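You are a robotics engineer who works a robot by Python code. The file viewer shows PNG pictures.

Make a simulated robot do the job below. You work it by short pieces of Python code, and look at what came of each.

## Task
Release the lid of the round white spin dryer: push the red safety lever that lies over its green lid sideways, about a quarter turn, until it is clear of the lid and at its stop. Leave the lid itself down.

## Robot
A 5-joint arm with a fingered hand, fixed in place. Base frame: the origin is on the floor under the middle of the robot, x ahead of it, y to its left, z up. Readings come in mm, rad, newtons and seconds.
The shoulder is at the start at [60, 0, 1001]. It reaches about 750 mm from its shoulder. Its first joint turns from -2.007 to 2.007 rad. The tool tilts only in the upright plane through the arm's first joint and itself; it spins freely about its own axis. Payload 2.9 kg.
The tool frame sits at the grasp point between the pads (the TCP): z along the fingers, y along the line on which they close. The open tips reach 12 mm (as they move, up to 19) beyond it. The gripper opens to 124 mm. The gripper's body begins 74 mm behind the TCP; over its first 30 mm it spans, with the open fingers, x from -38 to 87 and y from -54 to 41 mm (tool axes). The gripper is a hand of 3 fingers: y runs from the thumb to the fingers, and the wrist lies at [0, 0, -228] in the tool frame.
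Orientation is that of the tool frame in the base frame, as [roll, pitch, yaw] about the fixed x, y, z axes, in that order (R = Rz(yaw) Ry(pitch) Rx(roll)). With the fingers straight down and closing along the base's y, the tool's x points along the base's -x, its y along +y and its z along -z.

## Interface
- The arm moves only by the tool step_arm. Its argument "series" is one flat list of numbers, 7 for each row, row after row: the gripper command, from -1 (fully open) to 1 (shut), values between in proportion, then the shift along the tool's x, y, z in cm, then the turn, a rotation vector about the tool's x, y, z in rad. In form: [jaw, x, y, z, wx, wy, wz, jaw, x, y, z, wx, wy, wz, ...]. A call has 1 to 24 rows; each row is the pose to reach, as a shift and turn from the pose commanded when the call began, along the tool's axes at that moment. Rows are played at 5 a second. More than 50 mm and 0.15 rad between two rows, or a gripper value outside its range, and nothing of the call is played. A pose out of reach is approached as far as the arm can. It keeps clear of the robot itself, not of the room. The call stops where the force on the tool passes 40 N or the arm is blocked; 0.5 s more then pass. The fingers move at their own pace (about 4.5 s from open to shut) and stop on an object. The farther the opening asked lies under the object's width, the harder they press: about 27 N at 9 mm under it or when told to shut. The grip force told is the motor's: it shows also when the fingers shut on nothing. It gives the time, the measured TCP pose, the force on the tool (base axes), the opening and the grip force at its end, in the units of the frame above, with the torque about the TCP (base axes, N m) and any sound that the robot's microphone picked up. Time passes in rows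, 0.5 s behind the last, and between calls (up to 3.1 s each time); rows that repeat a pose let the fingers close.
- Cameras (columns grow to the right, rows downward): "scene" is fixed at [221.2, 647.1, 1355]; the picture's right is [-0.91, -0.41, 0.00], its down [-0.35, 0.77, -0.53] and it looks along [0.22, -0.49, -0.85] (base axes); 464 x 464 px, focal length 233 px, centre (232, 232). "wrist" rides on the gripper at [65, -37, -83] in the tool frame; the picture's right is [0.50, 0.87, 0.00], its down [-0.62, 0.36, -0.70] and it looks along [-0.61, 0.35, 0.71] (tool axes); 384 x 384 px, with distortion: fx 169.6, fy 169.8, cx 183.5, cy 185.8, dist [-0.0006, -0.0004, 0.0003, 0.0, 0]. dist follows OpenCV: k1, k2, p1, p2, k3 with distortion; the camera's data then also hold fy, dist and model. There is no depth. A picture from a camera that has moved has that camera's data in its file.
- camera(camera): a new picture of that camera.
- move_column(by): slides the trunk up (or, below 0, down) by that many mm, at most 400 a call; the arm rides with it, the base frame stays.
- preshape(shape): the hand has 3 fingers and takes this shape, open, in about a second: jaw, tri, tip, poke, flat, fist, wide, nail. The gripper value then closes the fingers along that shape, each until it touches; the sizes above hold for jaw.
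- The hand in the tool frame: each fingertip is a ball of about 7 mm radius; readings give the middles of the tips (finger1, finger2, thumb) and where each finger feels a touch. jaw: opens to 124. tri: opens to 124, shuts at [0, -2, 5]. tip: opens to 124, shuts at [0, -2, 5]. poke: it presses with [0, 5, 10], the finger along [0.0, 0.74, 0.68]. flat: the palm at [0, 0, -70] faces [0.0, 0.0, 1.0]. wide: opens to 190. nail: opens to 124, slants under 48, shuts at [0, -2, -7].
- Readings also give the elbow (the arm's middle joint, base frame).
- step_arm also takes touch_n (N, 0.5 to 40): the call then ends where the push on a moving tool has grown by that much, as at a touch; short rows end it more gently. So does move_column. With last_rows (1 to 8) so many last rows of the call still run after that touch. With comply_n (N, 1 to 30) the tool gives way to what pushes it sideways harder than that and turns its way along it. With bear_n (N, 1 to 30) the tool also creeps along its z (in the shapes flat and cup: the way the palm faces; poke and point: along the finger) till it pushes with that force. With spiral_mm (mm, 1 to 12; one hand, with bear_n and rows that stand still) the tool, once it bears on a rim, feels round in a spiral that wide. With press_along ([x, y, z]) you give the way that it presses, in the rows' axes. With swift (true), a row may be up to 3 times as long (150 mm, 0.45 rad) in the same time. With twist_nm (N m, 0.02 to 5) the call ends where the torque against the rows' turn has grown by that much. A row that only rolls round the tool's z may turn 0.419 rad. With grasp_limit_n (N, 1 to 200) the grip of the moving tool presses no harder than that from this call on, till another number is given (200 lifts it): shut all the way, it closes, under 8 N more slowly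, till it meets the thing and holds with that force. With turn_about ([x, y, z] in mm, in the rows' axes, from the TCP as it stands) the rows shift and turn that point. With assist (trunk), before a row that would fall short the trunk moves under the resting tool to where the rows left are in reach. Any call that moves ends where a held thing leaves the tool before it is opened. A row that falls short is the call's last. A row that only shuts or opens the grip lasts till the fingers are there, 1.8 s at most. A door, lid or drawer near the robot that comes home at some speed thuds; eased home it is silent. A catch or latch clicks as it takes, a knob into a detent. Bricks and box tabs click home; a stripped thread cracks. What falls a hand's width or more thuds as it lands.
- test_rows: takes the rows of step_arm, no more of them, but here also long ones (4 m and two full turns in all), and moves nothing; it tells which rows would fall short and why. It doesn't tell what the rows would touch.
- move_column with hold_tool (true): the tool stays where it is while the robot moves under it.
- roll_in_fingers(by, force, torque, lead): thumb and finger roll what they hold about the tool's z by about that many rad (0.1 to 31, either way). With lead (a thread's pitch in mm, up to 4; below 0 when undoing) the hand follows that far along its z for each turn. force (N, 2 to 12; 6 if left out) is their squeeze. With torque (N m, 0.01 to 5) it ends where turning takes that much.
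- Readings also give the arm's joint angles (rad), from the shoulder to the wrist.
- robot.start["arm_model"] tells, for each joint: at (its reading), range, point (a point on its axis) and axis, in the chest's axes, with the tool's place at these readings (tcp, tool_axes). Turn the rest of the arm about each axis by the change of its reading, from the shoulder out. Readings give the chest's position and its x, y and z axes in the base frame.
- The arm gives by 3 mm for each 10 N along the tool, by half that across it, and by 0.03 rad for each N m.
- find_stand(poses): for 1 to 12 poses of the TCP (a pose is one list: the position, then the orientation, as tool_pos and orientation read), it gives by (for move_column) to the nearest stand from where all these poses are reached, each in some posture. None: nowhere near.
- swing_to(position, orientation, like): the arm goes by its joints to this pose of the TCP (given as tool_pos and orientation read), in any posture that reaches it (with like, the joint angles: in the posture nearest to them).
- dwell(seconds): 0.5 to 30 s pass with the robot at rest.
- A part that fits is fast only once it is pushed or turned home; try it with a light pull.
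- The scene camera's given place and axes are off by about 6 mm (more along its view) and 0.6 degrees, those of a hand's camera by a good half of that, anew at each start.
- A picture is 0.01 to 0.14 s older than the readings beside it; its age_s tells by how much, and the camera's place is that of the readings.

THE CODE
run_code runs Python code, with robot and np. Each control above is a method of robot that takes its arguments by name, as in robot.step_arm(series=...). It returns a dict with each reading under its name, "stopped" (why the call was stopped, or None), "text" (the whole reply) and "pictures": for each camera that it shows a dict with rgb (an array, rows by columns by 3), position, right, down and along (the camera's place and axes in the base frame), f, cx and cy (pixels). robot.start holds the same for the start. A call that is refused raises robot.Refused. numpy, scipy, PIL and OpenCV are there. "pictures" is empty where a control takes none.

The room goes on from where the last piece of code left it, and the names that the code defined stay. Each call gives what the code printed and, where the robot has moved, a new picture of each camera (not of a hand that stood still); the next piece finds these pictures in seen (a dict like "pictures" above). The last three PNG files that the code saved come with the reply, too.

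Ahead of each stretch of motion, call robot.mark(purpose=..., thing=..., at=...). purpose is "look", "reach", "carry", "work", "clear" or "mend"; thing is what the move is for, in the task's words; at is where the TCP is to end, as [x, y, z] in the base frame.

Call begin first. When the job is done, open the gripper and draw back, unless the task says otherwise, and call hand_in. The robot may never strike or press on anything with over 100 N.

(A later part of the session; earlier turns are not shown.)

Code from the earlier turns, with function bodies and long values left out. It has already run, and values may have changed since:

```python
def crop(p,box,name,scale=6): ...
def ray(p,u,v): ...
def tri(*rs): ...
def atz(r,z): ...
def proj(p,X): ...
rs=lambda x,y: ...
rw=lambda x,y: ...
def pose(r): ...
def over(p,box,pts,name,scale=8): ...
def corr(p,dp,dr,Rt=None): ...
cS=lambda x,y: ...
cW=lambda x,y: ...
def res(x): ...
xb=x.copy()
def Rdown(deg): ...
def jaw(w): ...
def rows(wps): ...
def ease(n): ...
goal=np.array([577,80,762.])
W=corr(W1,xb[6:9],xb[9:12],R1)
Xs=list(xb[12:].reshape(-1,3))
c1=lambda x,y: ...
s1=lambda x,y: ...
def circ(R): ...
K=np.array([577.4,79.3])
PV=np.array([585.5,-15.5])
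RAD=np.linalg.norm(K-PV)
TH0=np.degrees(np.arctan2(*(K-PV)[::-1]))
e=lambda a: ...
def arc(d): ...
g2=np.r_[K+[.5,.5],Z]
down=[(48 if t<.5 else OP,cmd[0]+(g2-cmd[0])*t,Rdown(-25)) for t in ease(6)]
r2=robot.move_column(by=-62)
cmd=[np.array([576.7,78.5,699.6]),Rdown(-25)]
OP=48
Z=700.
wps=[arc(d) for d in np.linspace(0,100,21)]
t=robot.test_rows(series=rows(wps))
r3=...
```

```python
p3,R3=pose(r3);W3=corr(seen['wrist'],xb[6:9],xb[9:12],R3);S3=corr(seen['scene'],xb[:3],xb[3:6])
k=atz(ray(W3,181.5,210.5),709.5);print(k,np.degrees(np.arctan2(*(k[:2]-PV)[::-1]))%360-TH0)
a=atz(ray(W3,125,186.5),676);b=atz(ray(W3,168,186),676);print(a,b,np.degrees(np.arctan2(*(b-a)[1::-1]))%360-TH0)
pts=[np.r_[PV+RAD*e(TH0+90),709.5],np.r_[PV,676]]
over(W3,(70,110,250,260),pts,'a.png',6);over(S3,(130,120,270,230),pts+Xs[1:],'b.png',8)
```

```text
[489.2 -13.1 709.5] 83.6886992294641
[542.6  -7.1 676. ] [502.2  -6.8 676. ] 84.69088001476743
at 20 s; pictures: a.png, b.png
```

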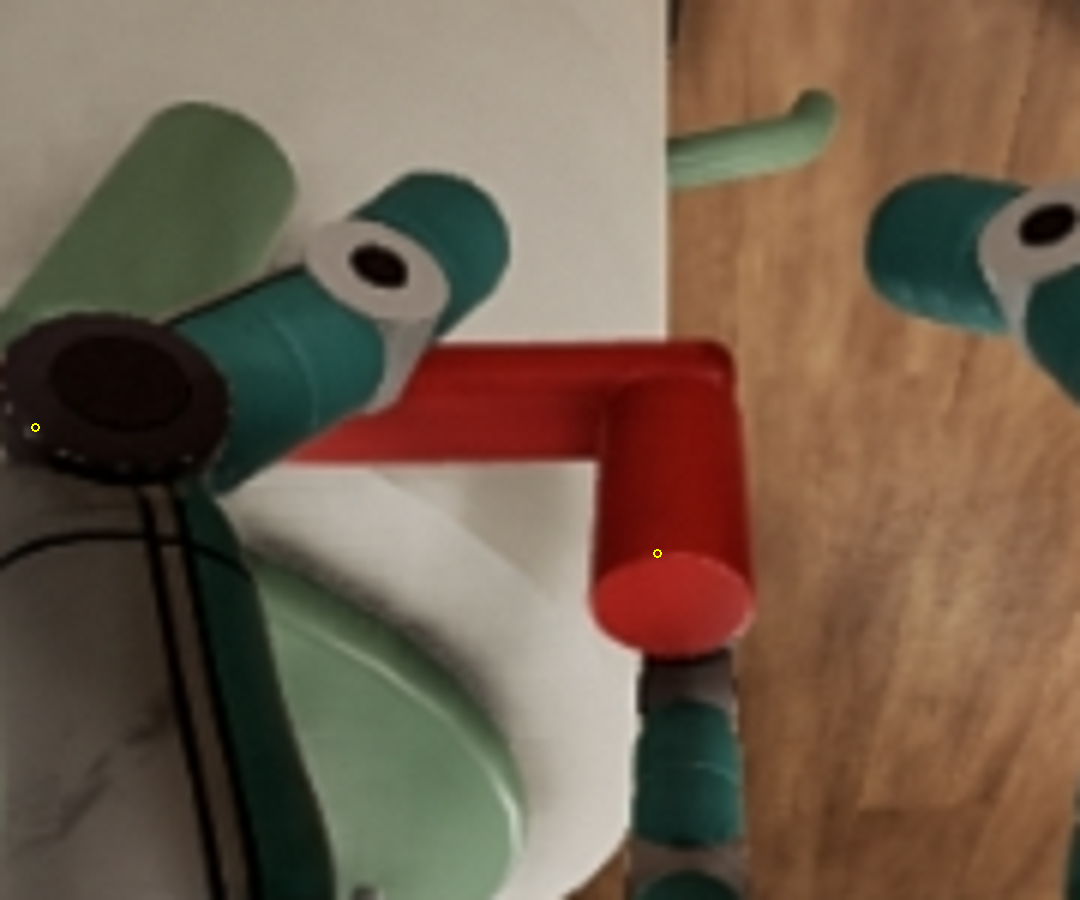

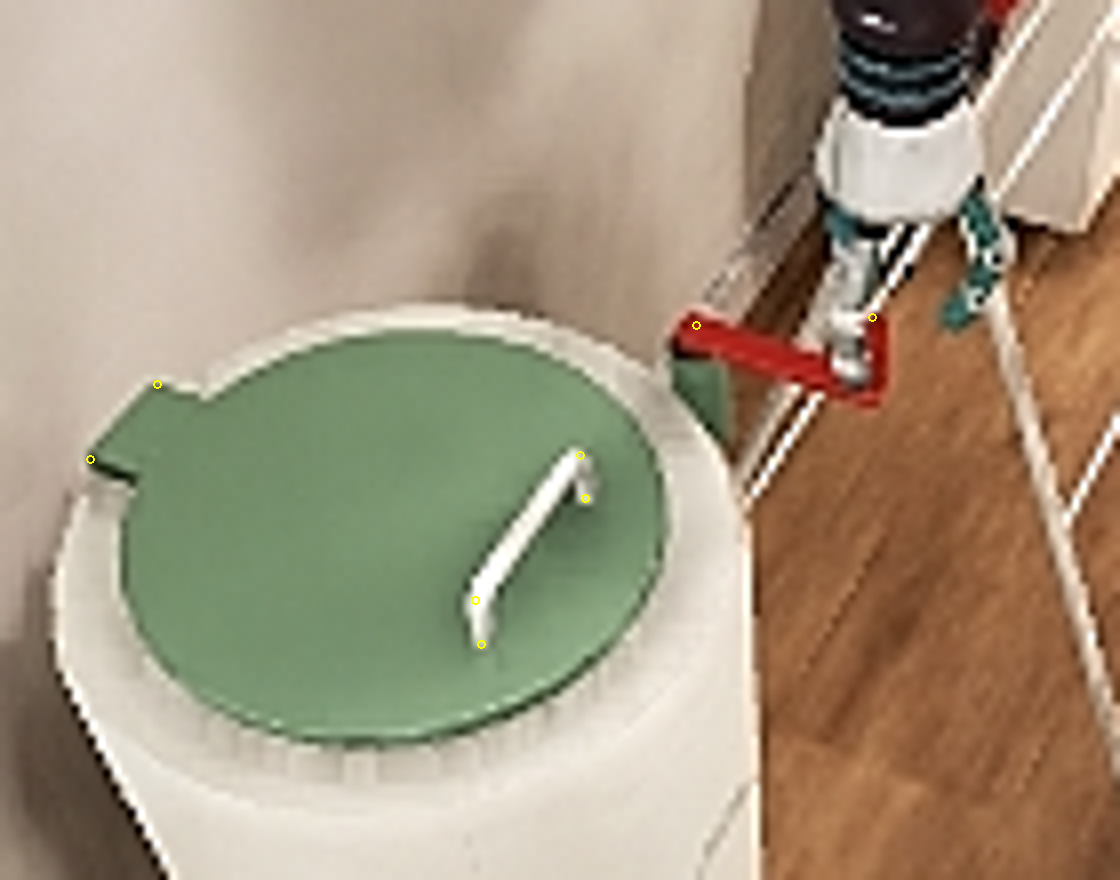

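```python
c2=lambda x,y:ray(W,170+x/6-.5,70+y/6-.5)
a=atz(c2(255,440),686);b=atz(c2(680,471),686);print('handle dir',a,b,np.degrees(np.arctan2(*(b-a)[1::-1])))
rc=robot.camera(camera='wrist');print(rc['text'])
def redc(p):
    im=p['rgb'].astype(int);m=(im[...,0]>2.2*im[...,1])&(im[...,0]>70);m[:160]=0;m[225:]=0;m[:,:165]=0;m[:,200:]=0
    v,u=np.nonzero(m);return u.mean().round(2),v.mean().round(2),len(u)
print(redc(W3),redc(rc['pictures']['wrist']),[redc(p) for k,p in r3['pictures'].items() if k=='wrist'])
```

```text
handle dir [592.2 110.2 686. ] [591.4 189.7 686. ] 90.57654184324358
taken
(np.float64(180.44), np.float64(191.56), 1314) (np.float64(180.42), np.float64(191.56), 1312) []
at 20 s; pictures: none, as the robot has not moved
```

```python
cmd=[p3.copy(),R3.copy()]
path=[(0,5,0),(0,13,0),(0,21,2),(0,26,10),(0,29,24),(-3,32,42),(-10,36,61),(-19,40,79),(-29,44,94),(-38,47,105),(-44,49,112),(-47,50,115)]
wps=[(124,p3+np.array(d),R3) for d in path]
t=robot.test_rows(series=rows(wps));print(t['text'])
if 'every row is in reach' in t['text']:
    robot.mark(purpose='clear',thing='red safety lever',at=wps[-1][1].round(1).tolist())
    r4=robot.step_arm(series=rows(wps));print(r4['text'])
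```

```text
every row is in reach
fingertips at the last pose, as now bent (base frame): [[414.0, -10.0, 811.0], [442.0, 46.0, 810.0], [467.0, -12.0, 811.0]]
clock: 22.9
tool_pos: [440.2, 4.3, 814.8]
orientation: [-3.139, 0.0, -2.128]
wrist_force: [-0.4, -0.4, -0.6]
wrist_torque: [0.05, 0.0, -0.01]
gripper_width: 123.5
grasp_force: 0.0
shape: jaw
fingertips: [[59.9, 34.9, 5.0], [-58.7, 33.6, 5.3], [0.6, -67.8, 5.0]]
joint angles: [-0.009, 0.578, 0.0, 1.716, 0.0, 0.846, -2.576]
elbow: [246.8, 1.2, 1169.6]
joints allow a turn about the tool's z of: [5.585, -0.349]
trunk travel left (down, up): [-482.0, 508.0]
chest position: [0.5, 0.7, 941.9]
chest axes: [[1.0, 0.0, -0.0007], [0.0, 1.0, -0.0011], [0.0007, 0.0011, 1.0]]
at 23 s; pictures: scene, wrist
```

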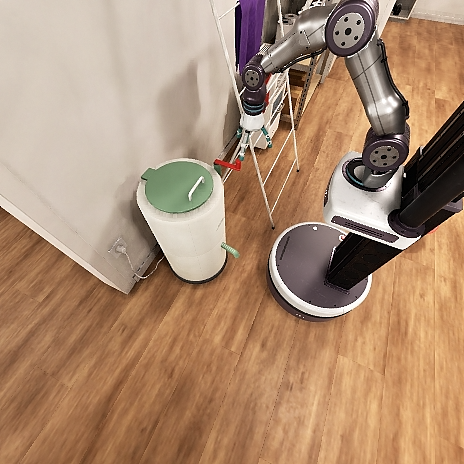

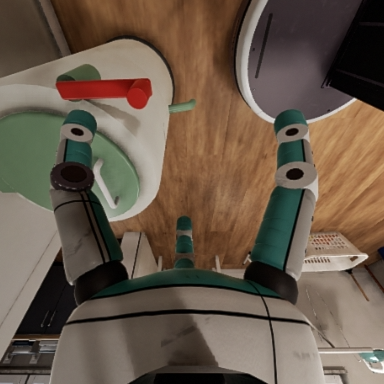

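```python
p4,R4=pose(r4);W4=corr(seen['wrist'],xb[6:9],xb[9:12],R4);S4=corr(seen['scene'],xb[:3],xb[3:6])
def edge(Wc,us,v0,v1):
    im=Wc['rgb'].astype(float);red=im[...,0]-im[...,1];P=[]
    for u in us:
        g=-np.diff(red[v0:v1,u]);i=g.argmax();w=np.clip(g[i-1:i+2],0,None);v=v0+i+.5+(w@[-1,0,1])/w.sum()
        o,d=ray(Wc,u,v);P.append((o+d*(676-o[2])/d[2])[:2])
    P=np.array(P);d=np.linalg.svd(P-P.mean(0))[2][0];d*=np.sign(d@(P[-1]-P[0]));return np.degrees(np.arctan2(d[1],d[0]))%360
print(edge(W,range(96,168),122,138),edge(W3,range(126,167),180,194),edge(W4,range(66,124),90,105))
over(W4,(40,50,200,180),[k,np.r_[PV,676]],'a.png',7);over(S4,(130,120,310,240),[k]+Xs[1:],'b.png',6)
```

```text
94.15397755313776 179.2601797771793 180.0269321252606
at 23 s; pictures: a.png, b.png
```

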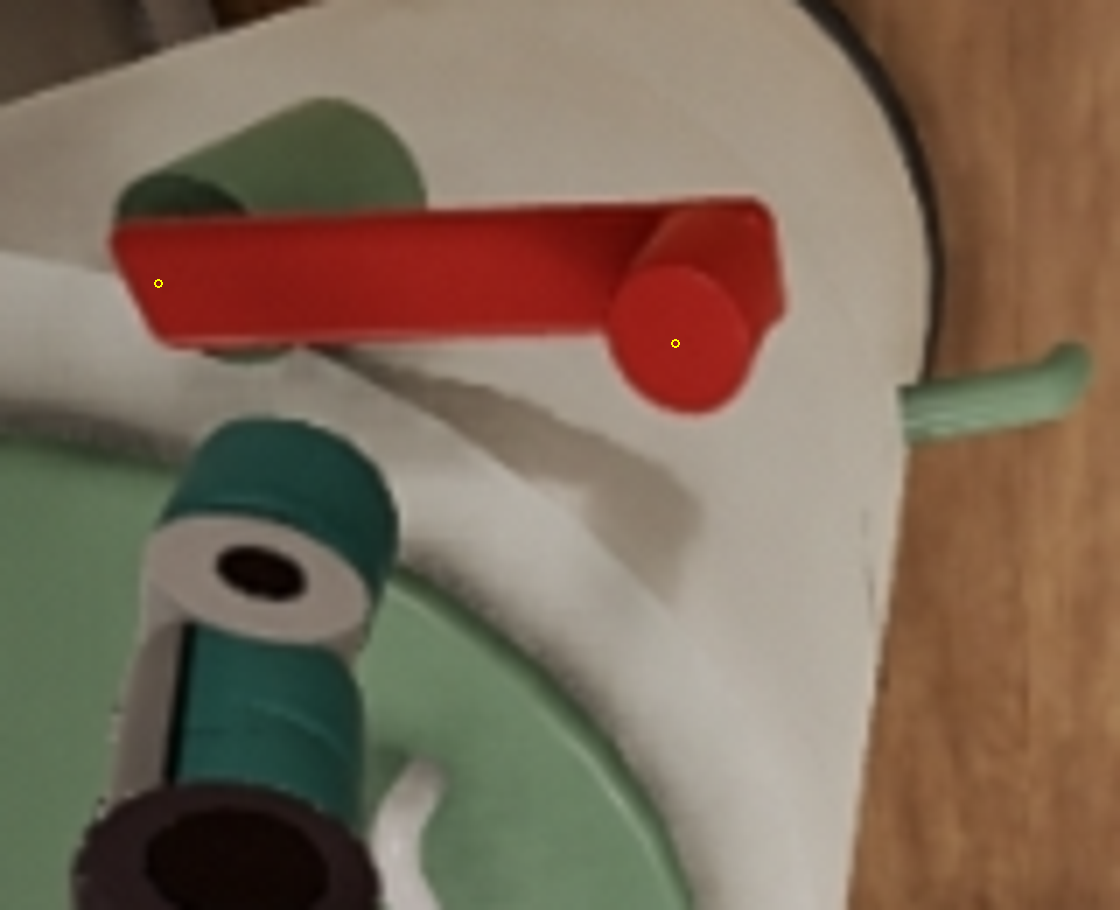

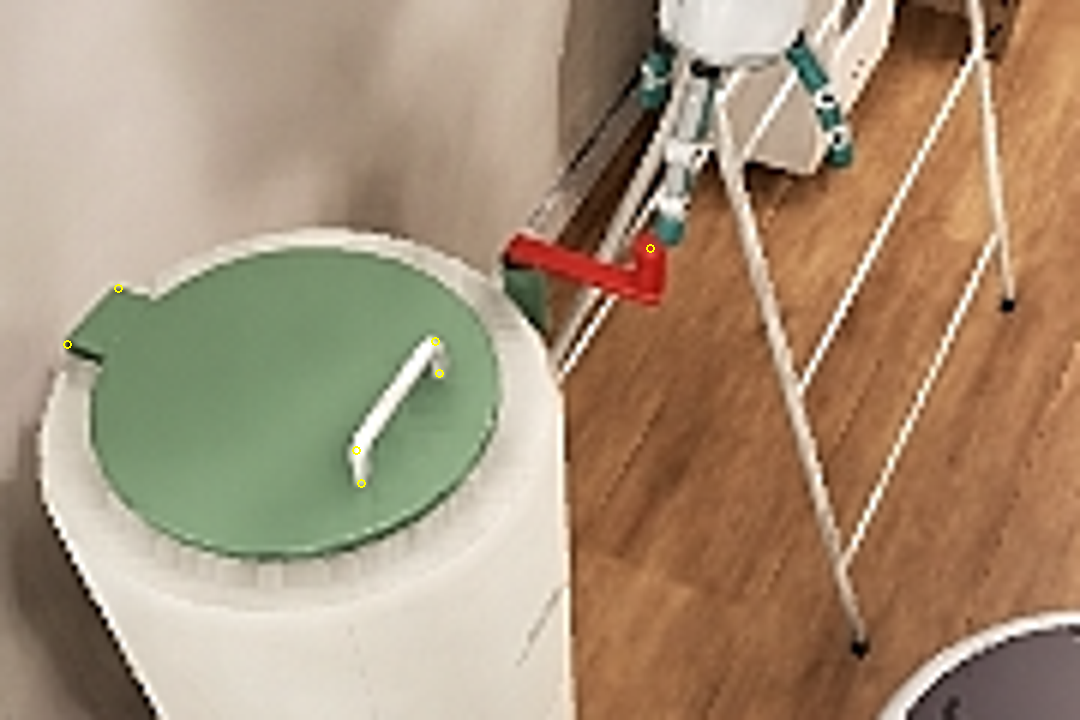

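Request:
hand_in()

```text
Handed in.
```

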